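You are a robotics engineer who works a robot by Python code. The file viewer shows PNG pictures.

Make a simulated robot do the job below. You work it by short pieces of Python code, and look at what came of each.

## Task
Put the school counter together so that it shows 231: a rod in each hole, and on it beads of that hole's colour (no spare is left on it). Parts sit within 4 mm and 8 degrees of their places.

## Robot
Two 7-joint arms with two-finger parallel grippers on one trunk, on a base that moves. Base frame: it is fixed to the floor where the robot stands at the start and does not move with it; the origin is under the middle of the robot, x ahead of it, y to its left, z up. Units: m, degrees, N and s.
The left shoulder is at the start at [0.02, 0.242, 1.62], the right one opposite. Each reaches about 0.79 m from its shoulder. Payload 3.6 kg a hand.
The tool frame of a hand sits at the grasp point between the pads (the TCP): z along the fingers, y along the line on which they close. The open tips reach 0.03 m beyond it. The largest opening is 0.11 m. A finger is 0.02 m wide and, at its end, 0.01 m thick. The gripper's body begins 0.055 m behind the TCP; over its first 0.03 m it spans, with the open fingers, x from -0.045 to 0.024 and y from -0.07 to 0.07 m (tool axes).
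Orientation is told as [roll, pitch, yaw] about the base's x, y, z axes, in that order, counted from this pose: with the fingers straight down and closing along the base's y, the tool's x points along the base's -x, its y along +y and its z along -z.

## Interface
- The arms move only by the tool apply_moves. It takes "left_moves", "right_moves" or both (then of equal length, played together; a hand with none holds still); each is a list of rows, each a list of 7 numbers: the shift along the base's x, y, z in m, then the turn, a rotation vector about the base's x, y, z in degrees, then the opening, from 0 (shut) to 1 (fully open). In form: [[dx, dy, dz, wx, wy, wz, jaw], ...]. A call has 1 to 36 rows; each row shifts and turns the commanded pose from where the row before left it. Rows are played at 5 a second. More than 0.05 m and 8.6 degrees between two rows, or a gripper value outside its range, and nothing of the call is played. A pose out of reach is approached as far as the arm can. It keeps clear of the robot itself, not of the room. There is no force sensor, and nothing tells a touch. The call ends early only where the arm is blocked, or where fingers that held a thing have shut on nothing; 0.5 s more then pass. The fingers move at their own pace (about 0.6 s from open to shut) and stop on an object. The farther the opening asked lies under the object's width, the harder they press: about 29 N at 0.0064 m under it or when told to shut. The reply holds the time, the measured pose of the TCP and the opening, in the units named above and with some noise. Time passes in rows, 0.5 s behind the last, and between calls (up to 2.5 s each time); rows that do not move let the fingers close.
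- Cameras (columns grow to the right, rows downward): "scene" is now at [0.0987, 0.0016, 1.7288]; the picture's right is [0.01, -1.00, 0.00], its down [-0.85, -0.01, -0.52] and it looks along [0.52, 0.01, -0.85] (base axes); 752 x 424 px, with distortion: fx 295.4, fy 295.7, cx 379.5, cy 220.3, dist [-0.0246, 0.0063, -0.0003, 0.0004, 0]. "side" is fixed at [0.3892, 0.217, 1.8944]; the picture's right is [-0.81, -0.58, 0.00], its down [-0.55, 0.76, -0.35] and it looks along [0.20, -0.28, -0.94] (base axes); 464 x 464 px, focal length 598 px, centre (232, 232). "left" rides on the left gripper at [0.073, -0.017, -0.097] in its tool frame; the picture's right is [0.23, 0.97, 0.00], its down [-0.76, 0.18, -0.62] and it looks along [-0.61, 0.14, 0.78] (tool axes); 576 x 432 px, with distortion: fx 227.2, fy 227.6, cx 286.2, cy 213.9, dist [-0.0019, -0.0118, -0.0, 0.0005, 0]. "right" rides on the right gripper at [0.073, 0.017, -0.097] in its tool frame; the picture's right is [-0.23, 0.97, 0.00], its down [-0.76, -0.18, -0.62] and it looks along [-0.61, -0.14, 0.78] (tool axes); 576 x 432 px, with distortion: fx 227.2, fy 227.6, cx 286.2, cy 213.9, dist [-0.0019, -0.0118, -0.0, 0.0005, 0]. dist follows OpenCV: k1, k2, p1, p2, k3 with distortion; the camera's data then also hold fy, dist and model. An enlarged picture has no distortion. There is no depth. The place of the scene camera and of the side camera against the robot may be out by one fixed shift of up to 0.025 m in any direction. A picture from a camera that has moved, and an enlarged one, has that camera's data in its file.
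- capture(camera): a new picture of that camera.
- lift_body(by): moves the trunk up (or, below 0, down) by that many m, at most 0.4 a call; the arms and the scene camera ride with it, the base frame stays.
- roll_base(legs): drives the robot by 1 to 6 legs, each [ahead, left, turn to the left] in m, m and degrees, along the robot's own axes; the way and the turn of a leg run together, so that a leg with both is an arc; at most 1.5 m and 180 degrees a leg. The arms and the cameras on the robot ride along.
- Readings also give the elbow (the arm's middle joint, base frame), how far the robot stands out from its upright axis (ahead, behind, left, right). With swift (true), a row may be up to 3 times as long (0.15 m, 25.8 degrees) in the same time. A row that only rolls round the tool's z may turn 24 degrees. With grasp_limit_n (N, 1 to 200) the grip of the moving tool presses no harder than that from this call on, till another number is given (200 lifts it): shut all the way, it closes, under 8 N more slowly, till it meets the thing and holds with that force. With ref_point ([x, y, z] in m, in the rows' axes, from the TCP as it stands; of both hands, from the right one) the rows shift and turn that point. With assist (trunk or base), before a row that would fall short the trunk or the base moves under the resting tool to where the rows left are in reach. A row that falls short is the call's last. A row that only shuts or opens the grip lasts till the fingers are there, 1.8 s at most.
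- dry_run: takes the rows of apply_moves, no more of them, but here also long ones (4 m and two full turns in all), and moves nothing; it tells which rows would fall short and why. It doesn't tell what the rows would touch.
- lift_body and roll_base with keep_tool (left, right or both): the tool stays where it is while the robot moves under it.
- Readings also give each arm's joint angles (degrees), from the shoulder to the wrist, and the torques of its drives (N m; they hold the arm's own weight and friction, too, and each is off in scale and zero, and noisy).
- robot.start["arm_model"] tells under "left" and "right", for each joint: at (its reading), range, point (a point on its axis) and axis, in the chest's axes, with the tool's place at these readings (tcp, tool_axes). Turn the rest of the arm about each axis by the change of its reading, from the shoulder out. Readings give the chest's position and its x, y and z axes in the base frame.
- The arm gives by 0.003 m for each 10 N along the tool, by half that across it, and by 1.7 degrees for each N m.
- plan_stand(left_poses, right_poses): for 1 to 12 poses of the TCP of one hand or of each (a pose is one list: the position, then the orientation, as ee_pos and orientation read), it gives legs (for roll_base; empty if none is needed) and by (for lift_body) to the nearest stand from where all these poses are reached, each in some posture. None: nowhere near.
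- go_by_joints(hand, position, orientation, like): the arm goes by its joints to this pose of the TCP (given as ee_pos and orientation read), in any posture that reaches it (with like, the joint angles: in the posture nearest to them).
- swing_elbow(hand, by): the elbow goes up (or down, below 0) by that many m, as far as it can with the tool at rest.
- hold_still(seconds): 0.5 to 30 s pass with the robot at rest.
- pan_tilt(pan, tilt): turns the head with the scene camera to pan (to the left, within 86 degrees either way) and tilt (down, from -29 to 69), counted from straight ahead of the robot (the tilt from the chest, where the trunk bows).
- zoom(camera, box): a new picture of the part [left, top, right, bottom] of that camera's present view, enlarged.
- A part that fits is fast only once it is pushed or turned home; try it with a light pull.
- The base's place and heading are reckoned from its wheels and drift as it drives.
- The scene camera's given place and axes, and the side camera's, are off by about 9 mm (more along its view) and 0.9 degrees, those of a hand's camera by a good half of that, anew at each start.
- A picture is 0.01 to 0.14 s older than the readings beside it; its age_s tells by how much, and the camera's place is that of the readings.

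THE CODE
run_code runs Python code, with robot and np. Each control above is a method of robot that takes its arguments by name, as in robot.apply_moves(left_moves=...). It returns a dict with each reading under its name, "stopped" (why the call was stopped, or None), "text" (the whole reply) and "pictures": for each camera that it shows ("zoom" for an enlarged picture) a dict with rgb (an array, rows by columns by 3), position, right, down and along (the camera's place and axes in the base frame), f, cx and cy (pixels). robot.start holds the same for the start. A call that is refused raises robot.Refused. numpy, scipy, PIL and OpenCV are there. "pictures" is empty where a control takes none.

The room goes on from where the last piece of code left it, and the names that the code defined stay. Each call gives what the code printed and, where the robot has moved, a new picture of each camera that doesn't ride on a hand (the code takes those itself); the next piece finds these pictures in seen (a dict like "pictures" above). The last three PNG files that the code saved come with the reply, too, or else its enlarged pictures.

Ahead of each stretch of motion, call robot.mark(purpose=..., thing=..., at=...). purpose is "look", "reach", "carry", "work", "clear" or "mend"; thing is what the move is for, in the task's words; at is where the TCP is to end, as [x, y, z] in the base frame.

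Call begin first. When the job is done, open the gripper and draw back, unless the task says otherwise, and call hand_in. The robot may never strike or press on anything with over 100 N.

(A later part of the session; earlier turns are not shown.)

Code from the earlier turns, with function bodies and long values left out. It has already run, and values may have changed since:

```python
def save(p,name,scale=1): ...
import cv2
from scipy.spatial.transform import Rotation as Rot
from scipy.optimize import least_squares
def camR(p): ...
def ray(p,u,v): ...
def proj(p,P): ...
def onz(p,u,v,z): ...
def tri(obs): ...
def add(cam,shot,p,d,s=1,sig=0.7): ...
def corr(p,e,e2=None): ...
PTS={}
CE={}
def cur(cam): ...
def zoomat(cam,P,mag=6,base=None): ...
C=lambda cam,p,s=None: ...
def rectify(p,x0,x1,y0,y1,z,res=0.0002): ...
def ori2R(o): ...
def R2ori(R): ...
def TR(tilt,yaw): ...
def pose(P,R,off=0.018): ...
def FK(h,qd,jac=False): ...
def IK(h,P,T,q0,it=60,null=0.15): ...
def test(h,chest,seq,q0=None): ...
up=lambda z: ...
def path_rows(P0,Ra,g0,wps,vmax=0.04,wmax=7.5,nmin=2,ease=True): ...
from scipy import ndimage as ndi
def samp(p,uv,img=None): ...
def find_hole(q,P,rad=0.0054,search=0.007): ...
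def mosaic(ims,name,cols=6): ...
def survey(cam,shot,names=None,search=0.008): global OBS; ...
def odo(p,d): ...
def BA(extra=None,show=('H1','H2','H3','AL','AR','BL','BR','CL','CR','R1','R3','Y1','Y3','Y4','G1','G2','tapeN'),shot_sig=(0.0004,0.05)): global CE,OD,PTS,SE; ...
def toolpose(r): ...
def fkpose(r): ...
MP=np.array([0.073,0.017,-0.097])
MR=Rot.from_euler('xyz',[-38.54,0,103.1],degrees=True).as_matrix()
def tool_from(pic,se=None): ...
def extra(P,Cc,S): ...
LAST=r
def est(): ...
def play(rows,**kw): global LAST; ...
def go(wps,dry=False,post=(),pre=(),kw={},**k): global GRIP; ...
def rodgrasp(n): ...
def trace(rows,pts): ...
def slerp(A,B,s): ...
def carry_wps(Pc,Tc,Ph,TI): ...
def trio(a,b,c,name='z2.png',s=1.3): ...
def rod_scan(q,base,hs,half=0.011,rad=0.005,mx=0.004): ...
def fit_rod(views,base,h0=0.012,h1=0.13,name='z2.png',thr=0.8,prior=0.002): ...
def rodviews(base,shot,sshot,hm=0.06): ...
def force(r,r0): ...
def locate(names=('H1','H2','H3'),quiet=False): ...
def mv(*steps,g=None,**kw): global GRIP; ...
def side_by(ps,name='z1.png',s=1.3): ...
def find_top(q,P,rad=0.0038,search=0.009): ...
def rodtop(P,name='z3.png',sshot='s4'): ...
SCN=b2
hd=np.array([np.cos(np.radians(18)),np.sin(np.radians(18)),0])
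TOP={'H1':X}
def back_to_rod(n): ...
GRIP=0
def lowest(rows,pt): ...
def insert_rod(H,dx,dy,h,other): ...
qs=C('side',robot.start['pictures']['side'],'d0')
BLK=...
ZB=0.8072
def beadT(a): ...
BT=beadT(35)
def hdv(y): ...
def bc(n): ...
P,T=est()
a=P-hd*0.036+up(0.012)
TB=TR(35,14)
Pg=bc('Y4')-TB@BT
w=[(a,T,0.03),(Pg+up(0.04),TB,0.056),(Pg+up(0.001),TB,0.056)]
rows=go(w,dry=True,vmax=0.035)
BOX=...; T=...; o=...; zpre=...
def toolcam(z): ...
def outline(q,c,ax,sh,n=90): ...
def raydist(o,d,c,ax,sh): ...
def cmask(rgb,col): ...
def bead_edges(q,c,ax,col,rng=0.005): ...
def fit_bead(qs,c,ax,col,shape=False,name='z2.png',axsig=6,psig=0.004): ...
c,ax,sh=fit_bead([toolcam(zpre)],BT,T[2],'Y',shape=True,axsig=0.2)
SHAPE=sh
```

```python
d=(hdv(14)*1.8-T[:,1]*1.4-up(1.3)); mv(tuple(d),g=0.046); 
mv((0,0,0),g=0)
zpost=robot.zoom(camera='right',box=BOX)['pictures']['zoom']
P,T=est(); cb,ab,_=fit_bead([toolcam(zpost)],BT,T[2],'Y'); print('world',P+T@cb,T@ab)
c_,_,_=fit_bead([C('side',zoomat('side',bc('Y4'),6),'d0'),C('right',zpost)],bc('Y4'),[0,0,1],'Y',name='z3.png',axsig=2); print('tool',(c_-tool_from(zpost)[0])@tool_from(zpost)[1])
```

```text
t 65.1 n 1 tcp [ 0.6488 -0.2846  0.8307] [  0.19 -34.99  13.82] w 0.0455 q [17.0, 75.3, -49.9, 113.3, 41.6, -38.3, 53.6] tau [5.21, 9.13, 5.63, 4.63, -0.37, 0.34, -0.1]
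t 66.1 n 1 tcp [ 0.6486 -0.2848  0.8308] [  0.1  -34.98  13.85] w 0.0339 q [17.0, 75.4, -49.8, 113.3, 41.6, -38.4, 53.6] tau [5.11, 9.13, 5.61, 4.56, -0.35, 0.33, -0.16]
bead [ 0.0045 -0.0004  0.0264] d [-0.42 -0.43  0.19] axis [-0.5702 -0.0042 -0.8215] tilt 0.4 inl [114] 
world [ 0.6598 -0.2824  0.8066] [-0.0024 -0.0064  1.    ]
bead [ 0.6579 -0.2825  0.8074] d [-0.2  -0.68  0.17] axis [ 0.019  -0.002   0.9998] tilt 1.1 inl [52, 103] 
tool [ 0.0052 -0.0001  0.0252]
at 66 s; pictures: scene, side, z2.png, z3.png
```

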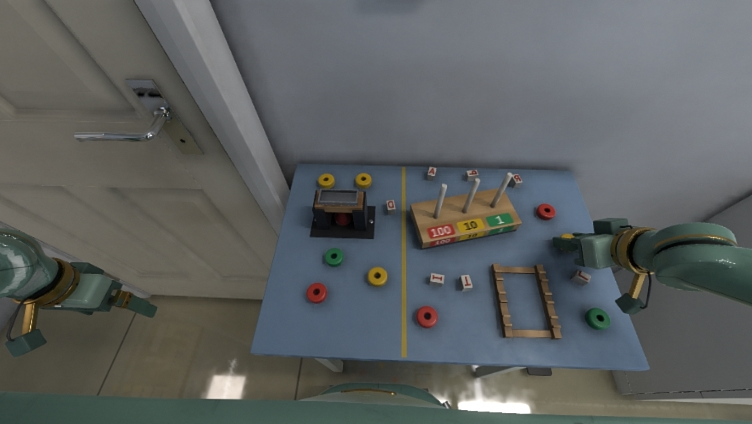

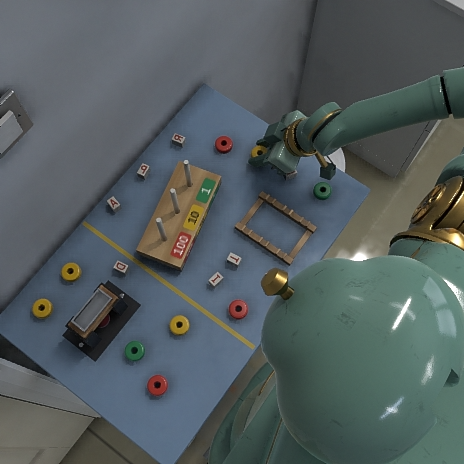

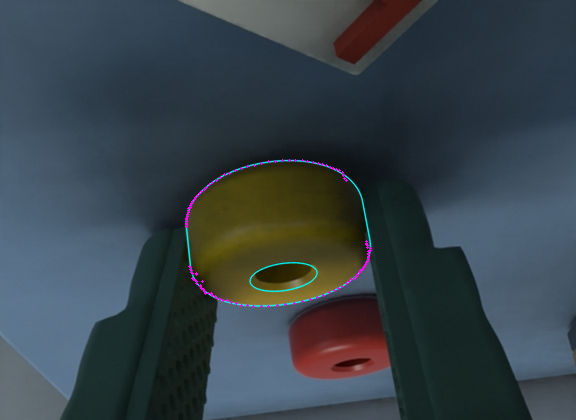

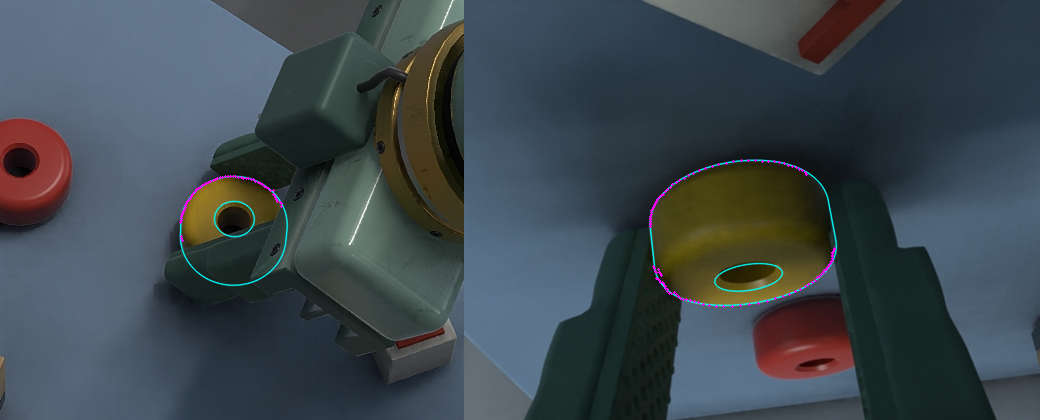

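```python
SHAPE=np.array([0.0178,0.0083,0.0042])
def boxpts(x,y,z,st=0.006):
    g=np.stack(np.meshgrid(*[np.linspace(a,b,max(2,int(abs(b-a)/st)+1)) for a,b in(x,y,z)]),-1).reshape(-1,3)
    m=np.zeros(len(g),bool)
    for i,(a,b) in enumerate((x,y,z)): m|=np.isclose(g[:,i],a)|np.isclose(g[:,i],b)
    return g[m]
def handpts(w,bead=None):
    d={'finger':np.vstack([boxpts((-.01,.01),(s*w/2,s*(w/2+t)),zz,0.004) for s in(1,-1) for t,zz in((.011,(0.002,.03)),(.016,(-.055,.002)))]),
       'body':np.vstack([boxpts((-.024,.024),(-.056,.056),(-.115,-.055)),boxpts((-.045,-.024),(-.025,.025),(-.115,-.06)),boxpts((-.045,.045),(-.045,.045),(-.2,-.115))]),
       'cam':boxpts((-.017,.017),(-.017,.017),(-.032,.004))@MR.T+MP}
    if bead is not None:
        c,a=bead; e1=np.array([0,1,0.]);e2=np.cross(a,e1); th=np.linspace(0,6.28,24)[:,None]
        d['bead']=np.vstack([c+a*h+rr*(np.cos(th)*e1+np.sin(th)*e2) for h in(-.008,.008) for rr in(.018,.012,.006)])
    return d
def sbox(c,h,yaw=0):
    Rz=Rot.from_euler('z',yaw,degrees=True).as_matrix()
    def f(X):
        q=abs((X-c)@Rz)-h; return np.linalg.norm(np.maximum(q,0),axis=1)+np.minimum(q.max(1),0)
    return f
def scyl(c,r,top):
    def f(X):
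        a=np.linalg.norm(X[:,:2]-c[:2],axis=1)-r;b=X[:,2]-top; return np.hypot(np.maximum(a,0),np.maximum(b,0))+np.minimum(np.maximum(a,b),0)
    return f
OB={'wall':lambda X:0.858-X[:,0],'base':sbox(np.mean([PTS[n] for n in('bFL','bFR','bBL','bBR')],0)-up(.02),[.045,.1,.02],14),
    'dev':sbox([0.70,0.165,0.835],[.026,.05,.039]),'tray':sbox([0.70,0.164,0.85],[.018,.037,.041]),'rack':sbox([0.544,-0.171,0.809],[.065,.046,.01])}
for n in('H1','H2','H3'): OB['rod'+n]=scyl(PTS[n],0.005,0.9305)
for n,p in BLK.items(): OB['blk'+n]=scyl(p,0.015,0.823)
for n in('R1','R2','R3','Y1','Y2','Y3','G1','G2'): OB[n]=scyl(PTS[n],0.018,0.8155)
def clear(rows,bead=None,start=None,lim=0.02):
    P,T=start or est(); best={}
    for i,rw in enumerate(rows):
        H=handpts(0.034 if bead is not None else rw[6]*0.11,bead)
        for s in range(3):
            P=P+rw[:3]/3; T=Rot.from_rotvec(np.radians(rw[3:6])/3).as_matrix()@T
            for pn,pts in H.items():
                X=P+pts@T.T
                for on,f in OB.items():
                    v=f(X).min()
                    if v<best.get((pn,on),(lim,))[0]: best[pn,on]=(v,i+1)
    print('clear:',{f'{a}-{b}':(round(float(v)*1000),i) for (a,b),(v,i) in best.items()},'of',len(rows))
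    return min([v for v,i in best.values()]+[lim])
def safego(w,bead=None,mind=0.003,**k):
    rows=go(w,dry=True,**k)
    if clear(rows,bead)>mind and robot.dry_run(right_moves=rows[:36].tolist())['text'].startswith('every'): return go(w,**k)
    print('NOT PLAYED'); return False
def scn(P,mag=6): return C('scene',dict(zoomat('scene',P,mag),**{k:SCN[k] for k in('position','right','down','along')}),'s4')
def over_rod(H,col):
    """offset of the held bead from the rod top"""
    z=robot.zoom(camera='right',box=BOX)['pictures']['zoom']; P,T=est()
    cb,ab,_=fit_bead([toolcam(z)],CB,AB,col); Wc=P+T@cb; print(' kin offset',np.round((Wc-TOP[H])*1000,2),'axis',T@ab)
    zr=zoomat('right',TOP[H]-up(0.02),3); q=toolcam(zr); q=dict(q,position=P+T@q['position'],**{k:T@q[k] for k in('right','down','along')})
    n,oo,im=rod_scan(q,TOP[H],np.arange(-0.012,-0.04,-0.0005)); oo=oo[(abs(oo[:,2]-0.01)<0.0006)&(oo[:,3]>0.5)]
    lat=np.median(oo[:,1]); print(' rod seen at',round(lat*1000,2),'w',np.mean(oo[:,2]).round(5),len(oo),'-> lateral offset',round(((Wc-TOP[H])@n-lat)*1000,2),'n',n)
    P=P-n*lat; q=toolcam(z); q=dict(q,position=P+T@q['position'],**{k:T@q[k] for k in('right','down','along')})
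    c,a,_=fit_bead([C('side',zoomat('side',Wc,6),'d0'),scn(Wc),q],P+T@cb,T@ab,col,name='z3.png',axsig=0.3)
    print(' OFFSET',np.round((c-TOP[H])*1000,2)); save(cur('right'),'z1.png',1.5)
    return (c-TOP[H])*1000,T@ab
CB=np.array([0.005,-0.0002,0.0254]); AB=ab
def hover(H,T): return TOP[H]+up(0.0083+0.006)-T@CB
P,T=est(); Ph=hover('H2',TB)
robot.mark(purpose='carry',thing='yellow bead',at=(Ph-up(0.102)).tolist())
if safego([(P+[0,0.003,0.035],T,0),([0.662,-0.19,Ph[2]-0.005],TB,0),(Ph+up(0.012),TB,0),(Ph,TB,0)],(CB,AB)):
    off,ax=over_rod('H2','Y'); REF=LAST
```

```text
11 every row is in reach
clear: {'bead-rodH3': (16, 8), 'bead-rodH2': (6, 11), 'finger-rodH2': (14, 11)} of 11
t 68.6 n 11 tcp [ 0.6999 -0.0817  0.9686] [  0.08 -35.    13.84] w 0.0339 q [45.7, 44.9, -53.4, 127.8, 64.9, -102.1, 82.1] tau [8.33, 3.02, 5.67, 5.57, -0.62, 0.19, -0.17]
bead [ 0.0049 -0.0004  0.0255] d [-0.06 -0.15  0.09] axis [-0.5793  0.0029 -0.8151] tilt 0.8 inl [101] 
 kin offset [ 0.39  0.58 15.  ] axis [0.0064 0.0035 1.    ]
 rod seen at -0.15 w 0.00992 56 -> lateral offset 0.69 n [-0.0998  0.995   0.    ]
bead [ 0.7092 -0.0795  0.9455] d [-1.04 -0.11  0.57] axis [0.0103 0.0052 0.9999] tilt 0.2 inl [26, 0, 93] 
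 OFFSET [-0.67  0.63 15.58]
at 69 s; pictures: scene, side, z2.png, z3.png, z1.png
```

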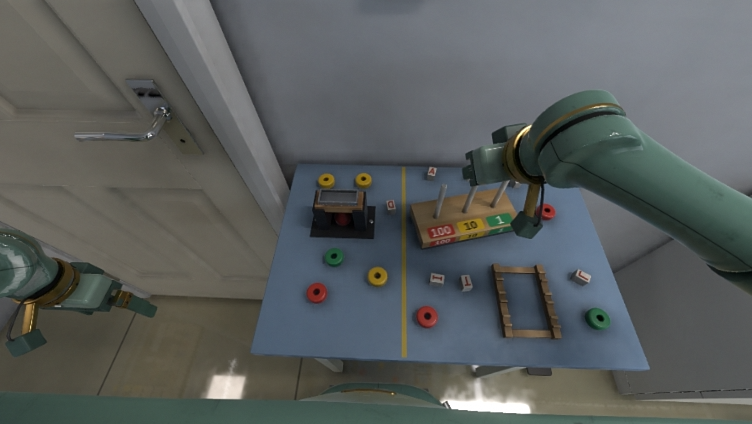

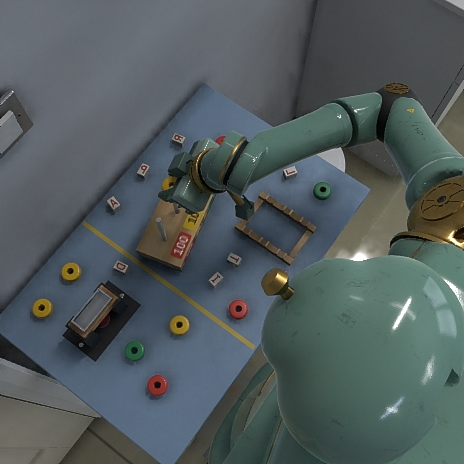

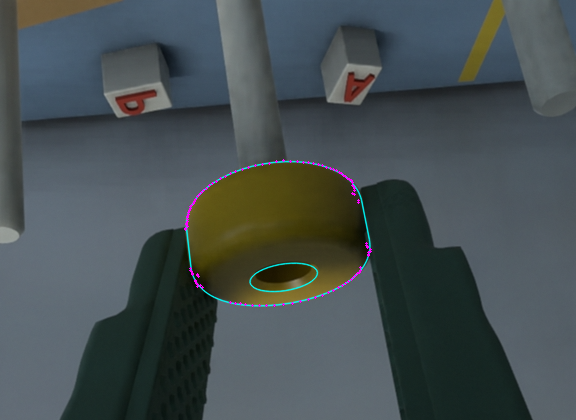

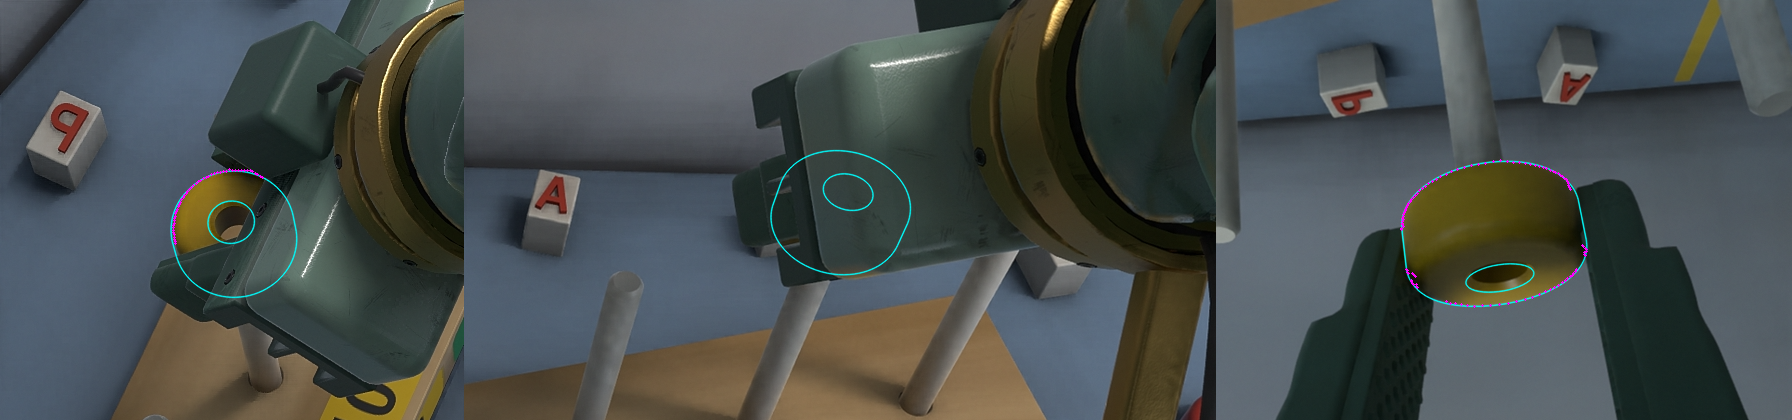

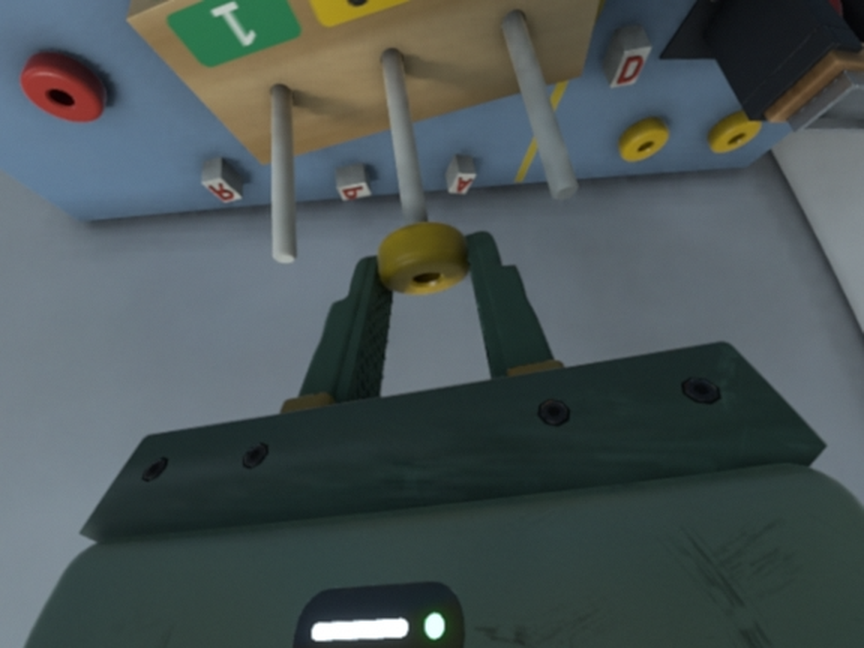

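```python
BH=0.0165
def thread(H,dx,dy,h,level,col):
    """h: bead centre above the rod top, mm"""
    mv((dx,dy,-(h-11)),(0,0,-4),(0,0,-6),(0,0,-9))
    F=force(LAST,REF); z=robot.zoom(camera='right',box=BOX)['pictures']['zoom']; cb,ab,_=fit_bead([toolcam(z)],CB,AB,col); print('F',F)
    if F[2]>5 or np.linalg.norm(cb-CB)>0.003 or ab@AB<np.cos(0.08): return False
    rest=(TOP[H][2]-0.008-(PTS[H][2]+BH*(level+0.5)+0.0004))*1000; lat=(PTS[H]-TOP[H])[:2]*1000*rest/97
    fr=np.array([.2,.28,.27,.17,.08]) if rest>55 else np.array([.27,.36,.25,.12])
    mv(*[(lat[0]*f,lat[1]*f,-rest*f) for f in fr])
    z=robot.zoom(camera='right',box=BOX)['pictures']['zoom']; cb,ab,_=fit_bead([toolcam(z)],CB,AB,col); P,T=est()
    print('F',force(LAST,REF),'bead rel hole',(P+T@cb-PTS[H])*1000); side_by([cur('right'),zoomat('side',PTS[H]+up(0.04),5)])
    return True
thread('H2',0.4,-0.65,15.3,0,'Y')
```

```text
t 69.8 n 4 tcp [ 0.6994 -0.0836  0.944 ] [  0.11 -34.99  13.85] w 0.0339 q [42.6, 45.0, -54.2, 125.9, 59.7, -97.3, 79.4] tau [8.01, 3.48, 5.46, 5.95, -0.63, 0.23, -0.18]
bead [ 0.0047 -0.0005  0.0259] d [-0.27 -0.25  0.48] axis [-0.5775 -0.0043 -0.8164] tilt 0.5 inl [104] 
F [1.6 0.7 0.1]
t 71.2 n 5 tcp [ 0.7002 -0.084   0.8648] [  0.2  -35.07  13.86] w 0.0339 q [35.0, 43.2, -57.4, 116.9, 44.7, -82.4, 72.8] tau [7.76, 4.09, 5.28, 6.21, -0.49, -0.12, -0.14]
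bead [ 0.0058 -0.0001  0.0244] d [ 0.81  0.07 -1.03] axis [-0.5623  0.009  -0.8269] tilt 0.9 inl [51] 
F [ 5.   2.4 -2.3] bead rel hole [-0.4314 -1.8564  7.909 ]
at 71 s; pictures: scene, side, z2.png, z1.png
```

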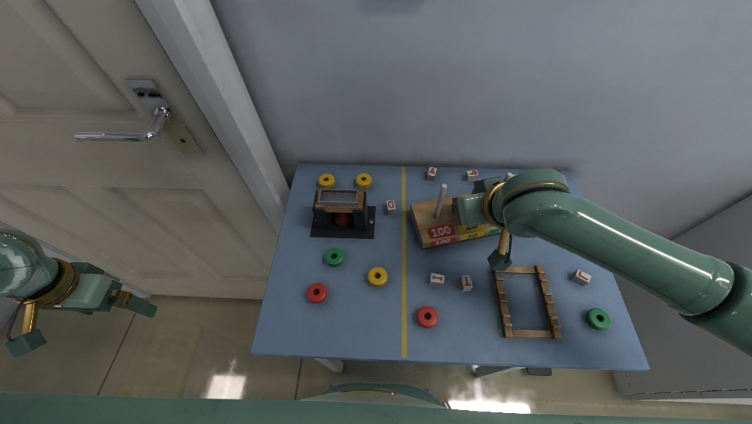

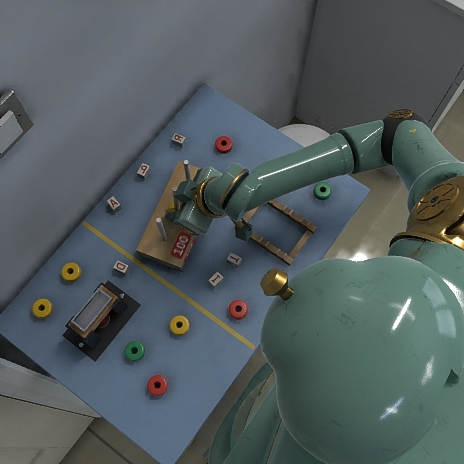

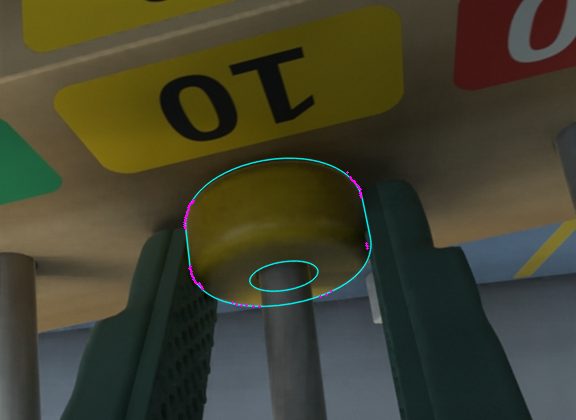

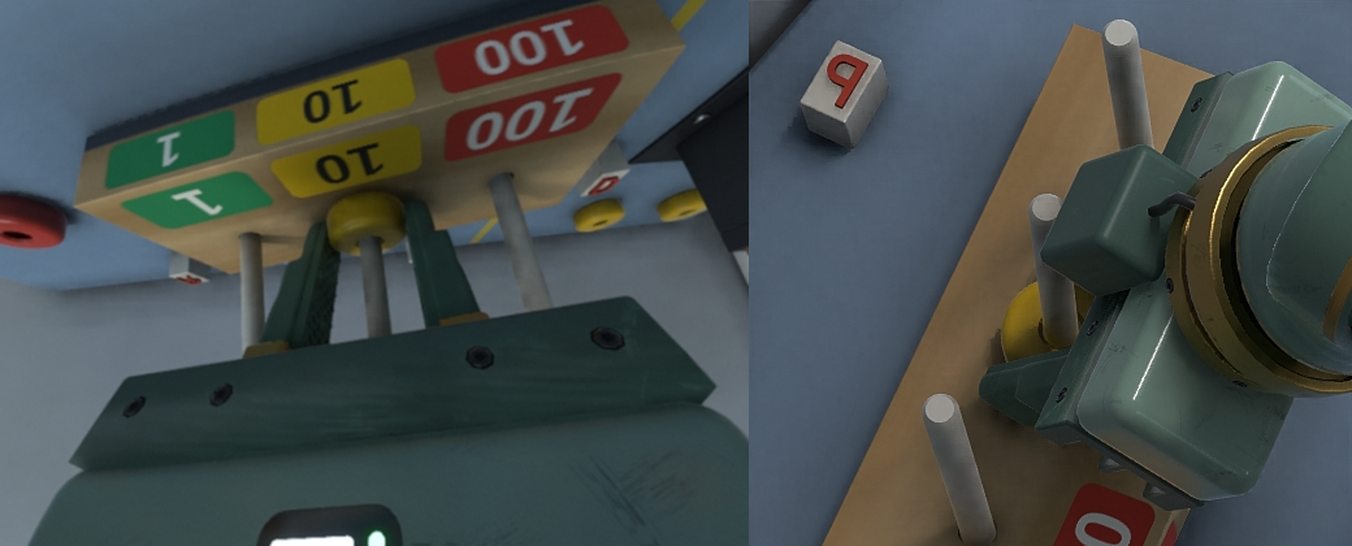

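```python
def release(thing):
    P,T=est(); a=P-hdv(14)*0.04+up(0.03)
    robot.mark(purpose='clear',thing=thing,at=a.tolist())
    mv((0,0,0),g=0.046); return a,T
def at_bead(n):
    z=robot.zoom(camera='right',box=BOX)['pictures']['zoom']; P,T=est()
    c,ax,_=fit_bead([toolcam(z)],(bc(n)-P)@T,T[2],n[0],axsig=0.3); d=T@(c-BT)*1000
    print('shift needed',d,'kin',(bc(n)-P-T@BT)*1000); return d
def tops():
    for n in('H1','H2','H3'): 
        X=rodtop(PTS[n]+up(0.0965))
        if abs(X[2]-0.930)<0.002: TOP[n]=X+(0.930-X[2])*(X-[0.385,0.15,1.55])/(X[2]-1.55)
        else: print('  ',n,'not updated')
a,T=release('yellow bead')
Pg=bc('R3')-TB@BT
robot.mark(purpose='reach',thing='red bead',at=Pg.tolist())
if safego([(a,T,0.046),([0.682,-0.19,0.89],TB,0.052),(Pg+up(0.035),TB,0.054),(Pg+up(0.001),TB,0.054)],mind=0.0,vmax=0.035):
    d=at_bead('R3'); tops(); side_by([scn(PTS['H2']+up(0.03)),zoomat('side',PTS['H2']+up(0.04),5)])
```

```text
t 71.7 n 1 tcp [ 0.6995 -0.0841  0.8643] [  0.15 -35.    13.83] w 0.046 q [34.9, 43.1, -57.4, 116.9, 44.6, -82.5, 72.9] tau [7.77, 3.24, 5.29, 6.59, -0.5, 0.15, -0.13]
10 every row is in reach
clear: {'finger-base': (4, 1), 'finger-rodH1': (17, 1), 'finger-rodH2': (17, 1), 'finger-rodH3': (16, 1), 'body-rodH2': (14, 1), 'finger-R3': (9, 10)} of 10
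t 74.3 n 10 tcp [ 0.7195 -0.2608  0.833 ] [ -0.1  -34.94  14.02] w 0.0541 q [30.9, 63.8, -53.2, 103.4, 53.1, -47.6, 44.6] tau [6.84, 7.7, 6.35, 4.96, -0.42, 0.31, -0.09]
bead [ 0.0058 -0.0011  0.028 ] d [-0.37 -1.29  0.79] axis [-0.5735 -0.0032 -0.8192] tilt 0.1 inl [104] 
shift needed [ 0.5662 -0.9861 -1.898 ] kin [-0.4773  0.0841 -1.4641]
  side [ 0.6957 -0.0223  0.93  ] 0.52  scene [ 0.6959 -0.0223  0.93  ] 0.64 top [ 0.6955 -0.0222  0.9305] miss 0.0
  side [ 0.7085 -0.084   0.9301] 0.78  scene [ 0.7088 -0.0842  0.9301] 0.74 top [ 0.7083 -0.0839  0.9307] miss 0.13
  side [ 0.7242 -0.1381  0.9302] 0.73  scene [ 0.7245 -0.1383  0.9302] 0.78 top [ 0.724  -0.1379  0.9308] miss 0.09
at 74 s; pictures: scene, side, z2.png, z3.png, z1.png
```

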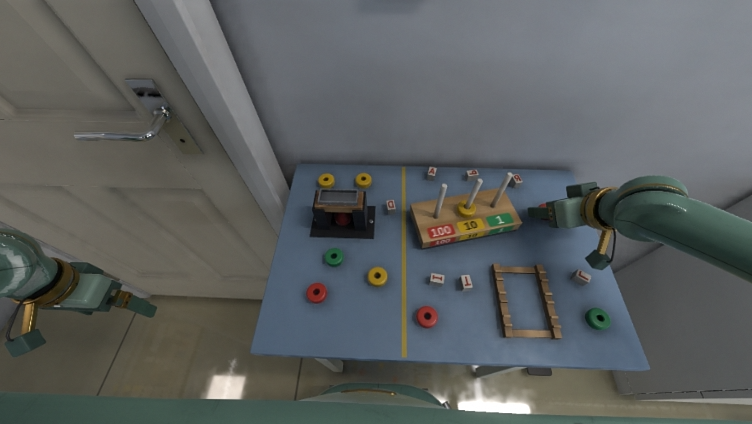

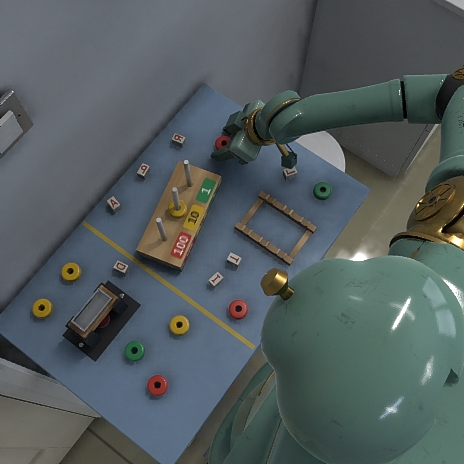

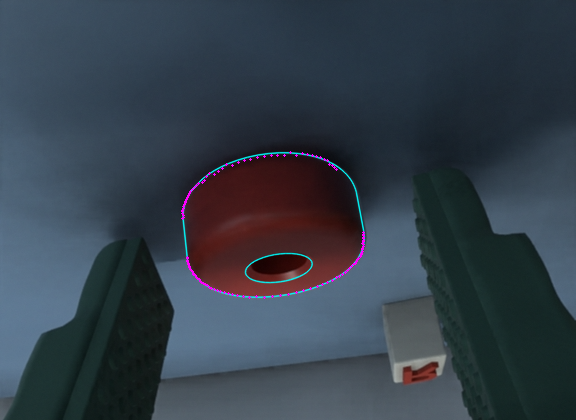

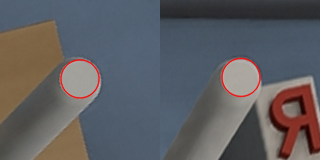

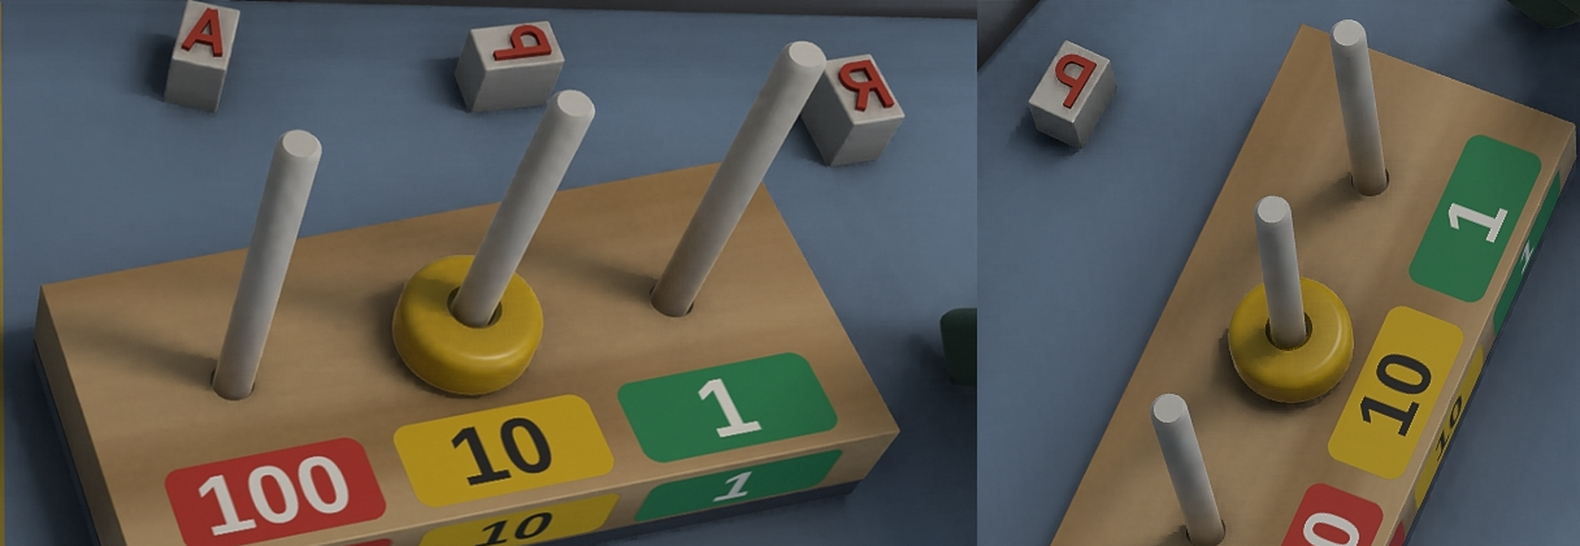

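```python
def grip_bead(d,col):
    global GRIP,CB,AB
    play([[d[0]/1e3,d[1]/1e3,d[2]/1e3,0,0,0,0.046/0.11],[0]*7]); GRIP=0
    z=robot.zoom(camera='right',box=BOX)['pictures']['zoom']; P,T=est()
    CB,AB,_=fit_bead([toolcam(z)],BT,T[2],col)
    return 0.032<LAST['right_grip_width']<0.037 and np.linalg.norm(CB-BT)<0.003 and AB@T[2]>np.cos(0.07)
if grip_bead([0.4,-0.9,-1.8],'R'):
    P,T=est(); Ph=hover('H1',TB)
    robot.mark(purpose='carry',thing='red bead',at=(Ph-up(0.102)).tolist())
    if safego([(P+[-0.002,0.002,0.04],T,0),([0.695,-0.195,Ph[2]+0.005],TB,0),(Ph+up(0.012),TB,0),(Ph,TB,0)],(CB,AB)):
        off,ax=over_rod('H1','R'); REF=LAST
```

```text
t 75.2 n 2 tcp [ 0.7206 -0.2615  0.8317] [ -0.1  -34.88  14.05] w 0.0338 q [30.9, 63.7, -53.3, 103.0, 53.1, -47.3, 44.2] tau [6.96, 7.13, 5.75, 4.52, -0.28, 0.32, -0.15]
bead [ 0.0046 -0.0006  0.0271] d [-0.34 -0.57  0.84] axis [-0.5856 -0.0227 -0.8103] tilt 1.6 inl [89] 
12 every row is in reach
clear: {'finger-R3': (-2, 1), 'bead-R3': (-12, 1), 'bead-rodH3': (14, 7), 'bead-rodH2': (16, 8), 'finger-rodH2': (20, 9), 'bead-rodH1': (6, 12), 'finger-rodH1': (15, 12)} of 12
NOT PLAYED
at 75 s; pictures: scene, side, z2.png
```

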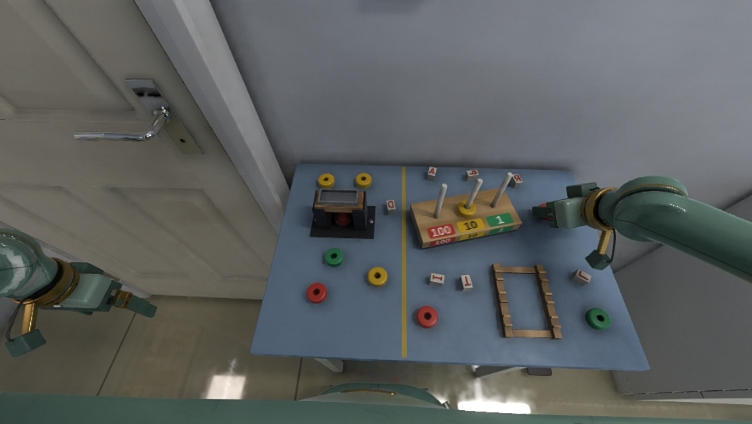

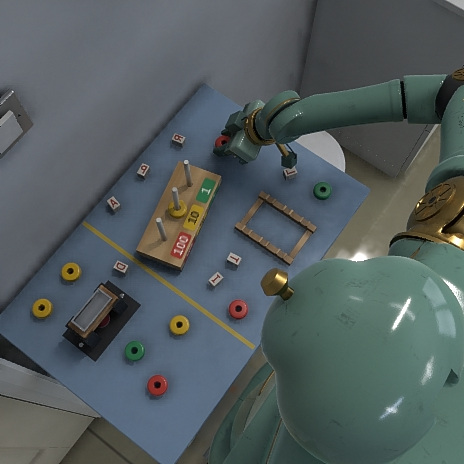

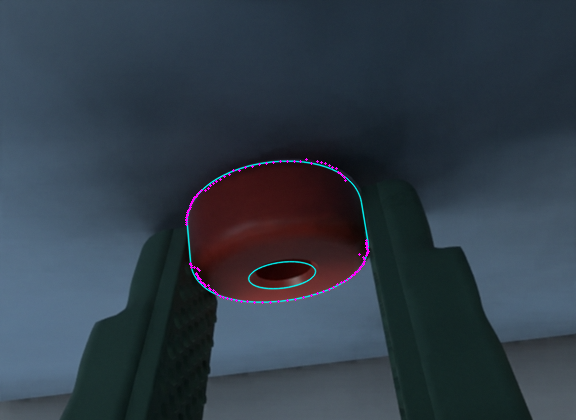

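```python
OB.pop('R3'); OB['stack2']=scyl(PTS['H2'],0.018,0.8505)
if safego([(P+[-0.002,0.002,0.04],T,0),([0.695,-0.195,Ph[2]+0.005],TB,0),(Ph+up(0.012),TB,0),(Ph,TB,0)],(CB,AB)):
    off,ax=over_rod('H1','R'); REF=LAST
```

```text
12 every row is in reach
clear: {'bead-rodH3': (14, 7), 'bead-rodH2': (16, 8), 'finger-rodH2': (20, 9), 'bead-rodH1': (6, 12), 'finger-rodH1': (15, 12)} of 12
t 78.1 n 12 tcp [ 0.6823 -0.0246  0.9673] [ -0.07 -34.84  14.05] w 0.0338 q [50.7, 36.3, -62.6, 128.1, 64.3, -111.0, 94.4] tau [8.42, 1.14, 5.43, 4.92, -0.74, 0.1, -0.18]
bead [ 0.0048 -0.0002  0.0269] d [ 0.2   0.39 -0.19] axis [-0.5875 -0.0084 -0.8092] tilt 0.8 inl [113] 
 kin offset [-2.31  0.33 12.53] axis [ 0.0211 -0.0023  0.9998]
 rod seen at -0.7 w 0.01005 51 -> lateral offset 1.27 n [-0.1029  0.9947  0.    ]
bead [ 0.693  -0.0214  0.9427] d [-0.35 -0.05  0.19] axis [ 0.0224 -0.0015  0.9997] tilt 0.1 inl [37, 0, 113] 
 OFFSET [-2.73  0.98 12.72]
at 78 s; pictures: scene, side, z2.png, z3.png, z1.png
```

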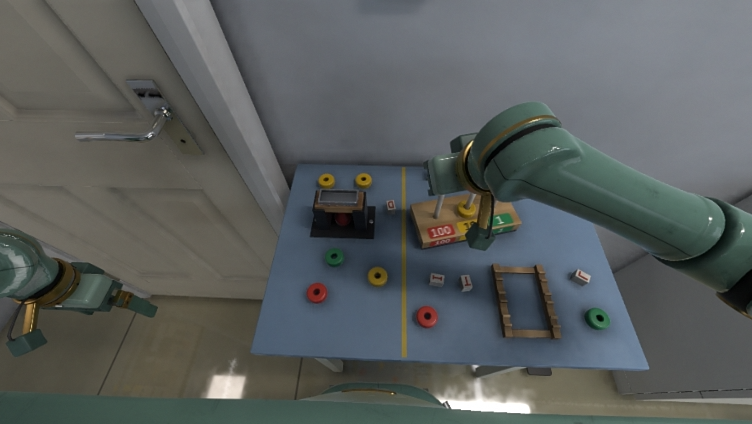

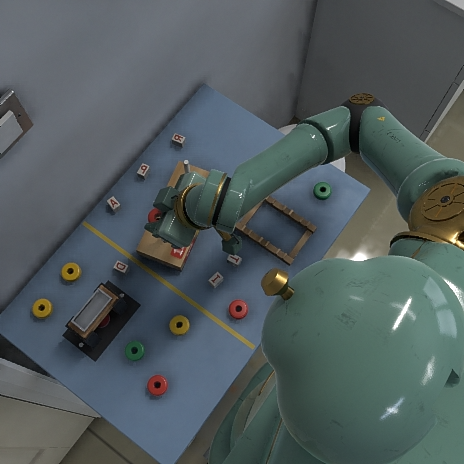

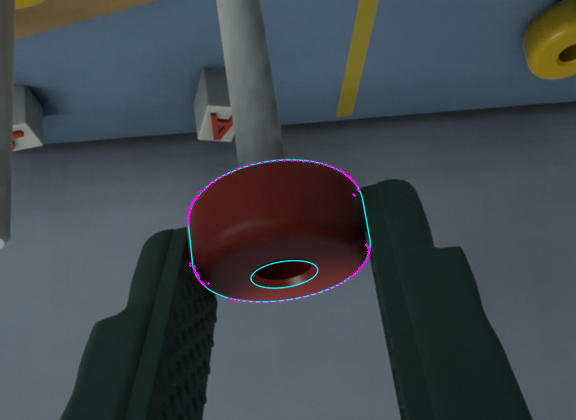

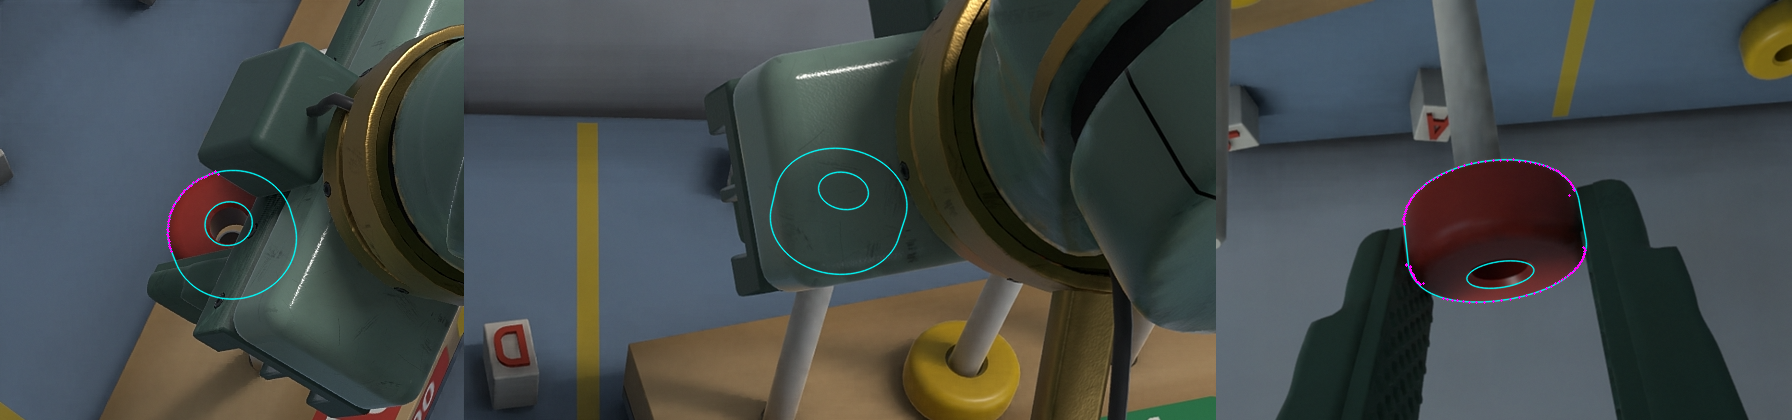

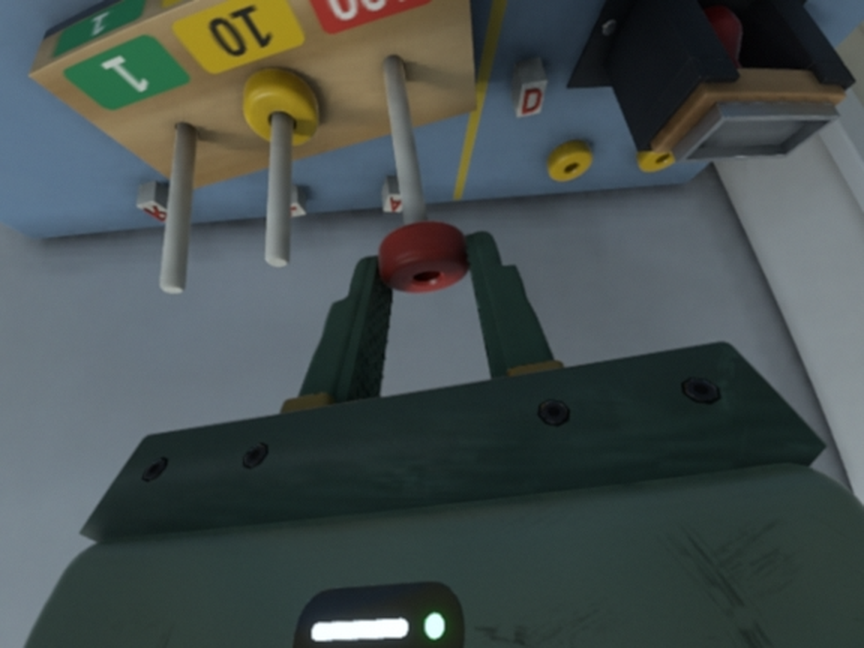

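```python
def handcam(z,P,T):
    q=toolcam(z); return dict(q,position=P+T@q['position'],**{k:T@q[k] for k in('right','down','along')})
def thread(H,dx,dy,h,level,col,bias=(0,0.4)):
    mv((dx,dy,-(h-11.5)),(0,0,-2.5),(0,0,-7),(0,0,-10))
    F=force(LAST,REF); z=robot.zoom(camera='right',box=BOX)['pictures']['zoom']; cb,ab,_=fit_bead([toolcam(z)],CB,AB,col); print('F',F)
    if F[2]>5 or np.linalg.norm(cb-CB)>0.003 or ab@AB<np.cos(0.08): return False
    P,T=est(); Wc=P+T@CB
    c,a,_=fit_bead([C('side',zoomat('side',Wc,6),'d0'),handcam(z,P,T)],Wc,T@AB,col,name='z3.png',axsig=0.3)
    c=(c+Wc)/2 if np.linalg.norm(c-Wc)<0.002 else Wc
    lat=np.clip((PTS[H]-c)[:2]*1000,-5,5)+bias; zc=(c[2]+TOP[H][2]-0.008)/2
    rest=(zc-(PTS[H][2]+BH*(level+0.5)+0.0005))*1000; print('lat',lat,'rest',rest)
    fr=np.array([.2,.28,.27,.17,.08]) if rest>55 else np.array([.27,.36,.25,.12]); fl=[.4,.35,.25,0,0]
    mv(*[(lat[0]*g,lat[1]*g,-rest*f) for f,g in zip(fr,fl)])
    z=robot.zoom(camera='right',box=BOX)['pictures']['zoom']; cb,ab,_=fit_bead([toolcam(z)],CB,AB,col); P,T=est()
    print('F',force(LAST,REF),'bead rel hole',(P+T@CB-PTS[H])*1000); side_by([cur('right'),zoomat('side',PTS[H]+up(0.04),5)])
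    return True
print(thread('H1',2.5,-0.8,12.7,0,'R'))
# reach test for the next beads from here
for n,yaw in(('R1',45),('R1',60),('Y1',30),('G1',40)):
    P,T=est(); Tn=TR(35,yaw); Pg=bc(n)-Tn@BT; a=P-hdv(14)*0.04+up(0.03)
    print(n,yaw); rows=go([(a,T,0.046),(Pg+up(0.04),Tn,0.054),(Pg,Tn,0.054)],dry=True,vmax=0.035); clear(rows)
```

```text
t 79.3 n 4 tcp [ 0.6863 -0.0256  0.947 ] [ -0.11 -34.87  13.99] w 0.0338 q [48.6, 36.5, -63.4, 125.9, 59.6, -106.5, 91.5] tau [8.46, 1.93, 5.4, 5.84, -0.65, 0.11, -0.15]
bead [ 0.0045 -0.0003  0.0273] d [-0.03  0.3   0.23] axis [-0.5812 -0.0076 -0.8137] tilt 0.9 inl [110] 
F [ 3.3  2.2 -1.7]
bead [ 0.6967 -0.0232  0.9227] d [-1.12  0.19  0.44] axis [ 0.0239 -0.0144  0.9996] tilt 0.2 inl [30, 97] 
lat [-2.0101  1.7977] rest 79.92568514411712
t 80.7 n 5 tcp [ 0.6854 -0.0251  0.8672] [ -0.06 -34.9   13.99] w 0.0338 q [41.3, 35.9, -67.7, 117.0, 43.4, -90.9, 84.9] tau [8.05, 2.11, 5.16, 6.85, -0.64, 0.14, -0.18]
bead [ 0.004  -0.001   0.0284] d [-0.54 -0.39  1.29] axis [-0.5646 -0.0201 -0.8251] tilt 1.5 inl [62] 
F [ 6.7  3.3 -4.3] bead rel hole [ 1.6183 -1.0051  8.8076]
True
R1 45
11 every row is in reach
clear: {'finger-base': (6, 1), 'finger-rodH1': (-2, 1), 'body-rodH1': (15, 1), 'body-rodH2': (20, 1), 'finger-stack2': (16, 2), 'finger-R1': (9, 11), 'finger-blkI': (15, 11)} of 11
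R1 60
14 every row is in reach
clear: {'finger-base': (6, 1), 'finger-rodH1': (-2, 1), 'body-rodH1': (15, 1), 'body-rodH2': (20, 1), 'finger-stack2': (17, 2), 'finger-blkI': (15, 14), 'finger-R1': (9, 14)} of 14
Y1 30
10 every row is in reach
clear: {'finger-base': (6, 1), 'finger-rodH1': (-3, 1), 'body-rodH1': (16, 1), 'finger-stack2': (15, 2), 'finger-Y1': (9, 10)} of 10
G1 40
12 every row is in reach
clear: {'finger-base': (6, 1), 'finger-rodH1': (-2, 1), 'body-rodH1': (16, 1), 'finger-stack2': (16, 2), 'finger-G1': (9, 12), 'finger-R2': (14, 12)} of 12
at 81 s; pictures: scene, side, z3.png, z2.png, z1.png
```

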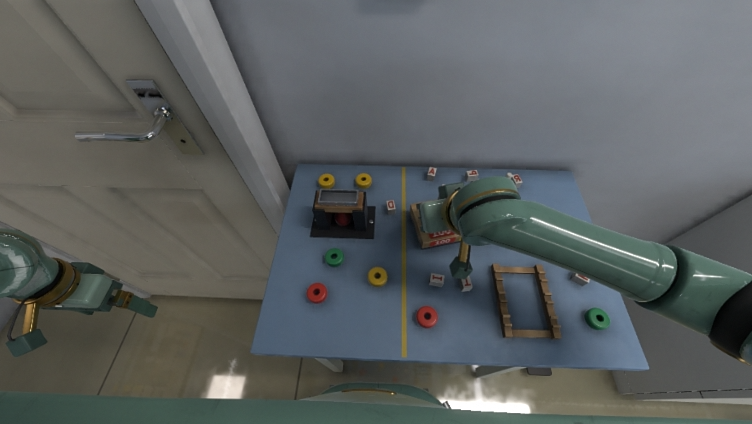

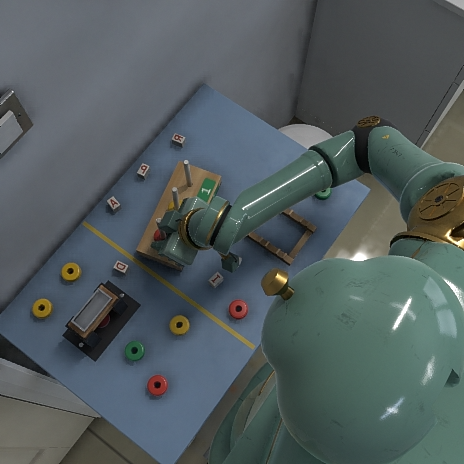

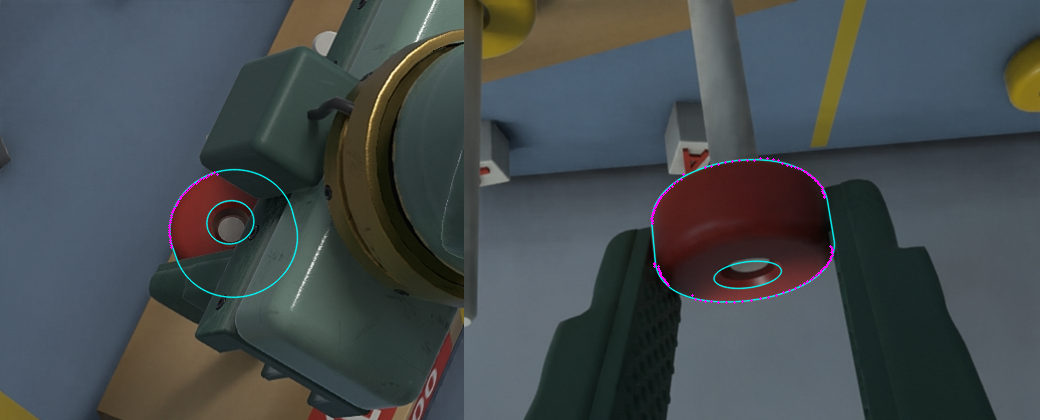

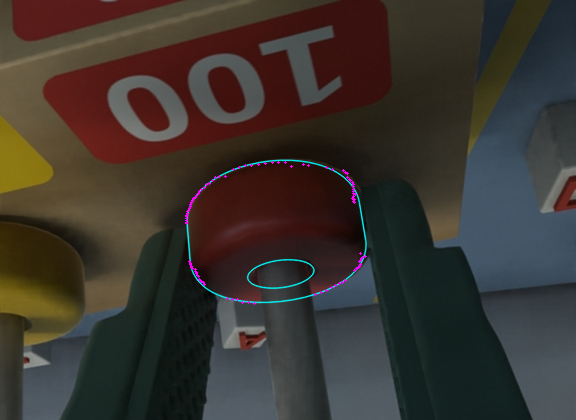

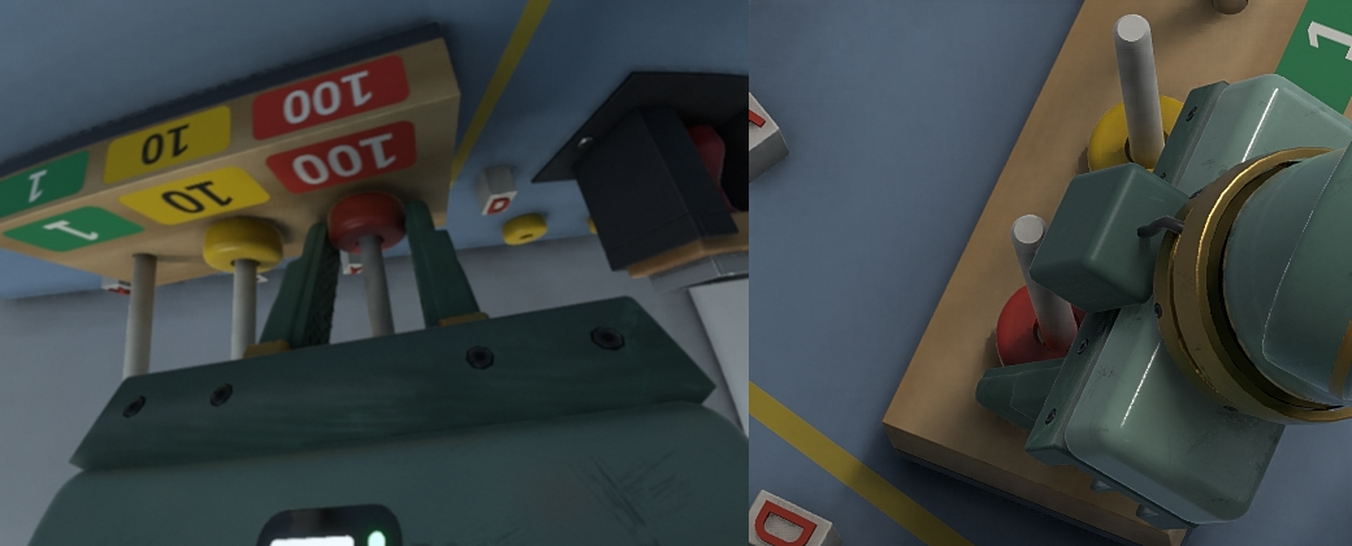

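```python
a,T=release('red bead'); OB['stack1']=scyl(PTS['H1'],0.018,0.8505)
Tn=TR(35,45); Pg=bc('R1')-Tn@BT
robot.mark(purpose='reach',thing='red bead',at=Pg.tolist())
if safego([(a,T,0.046),(Pg+up(0.04),Tn,0.054),(Pg+up(0.0005),Tn,0.054)],mind=0.0,vmax=0.035):
    d=at_bead('R1'); tops(); side_by([scn(PTS['H2']+up(0.03)),cur('right')])
```

```text
t 81.4 n 1 tcp [ 0.6848 -0.0249  0.8674] [ -0.07 -34.88  13.99] w 0.046 q [41.3, 35.9, -67.7, 117.1, 43.5, -91.1, 85.0] tau [7.92, 2.14, 5.19, 6.7, -0.58, 0.07, -0.12]
11 every row is in reach
clear: {'finger-base': (6, 1), 'finger-rodH1': (16, 2), 'finger-rodH2': (15, 1), 'finger-stack2': (7, 1), 'finger-stack1': (4, 1), 'body-rodH1': (16, 1), 'finger-R1': (9, 11), 'finger-blkI': (15, 11)} of 11
t 84.2 n 11 tcp [ 0.4984 -0.0051  0.8324] [ -0.26 -34.93  45.08] w 0.0538 q [30.2, 48.5, -86.4, 136.0, 22.2, -75.1, 69.0] tau [4.59, 3.43, 3.26, 8.13, -0.42, 0.16, -0.16]
bead [ 0.0052 -0.0024  0.027 ] d [ 0.   -0.65 -0.14] axis [-0.5744 -0.0044 -0.8185] tilt 0.1 inl [108] 
shift needed [ 1.8211 -1.5725 -0.7817] kin [ 1.4222 -1.0592 -0.8951]
  side [ 0.6952 -0.0219  0.93  ] 0.59  scene [ 0.695  -0.0219  0.93  ] 0.62 top [ 0.6953 -0.0221  0.9296] miss 0.0
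  side [ 0.7085 -0.084   0.9301] 0.74  scene [ 0.7083 -0.0838  0.9301] 0.71 top [ 0.7087 -0.0841  0.9297] miss 0.15
  side [ 0.7241 -0.1382  0.9302] 0.68  scene [ 0.7238 -0.1379  0.9302] 0.69 top [ 0.7244 -0.1383  0.9295] miss 0.18
at 84 s; pictures: scene, side, z2.png, z3.png, z1.png
```

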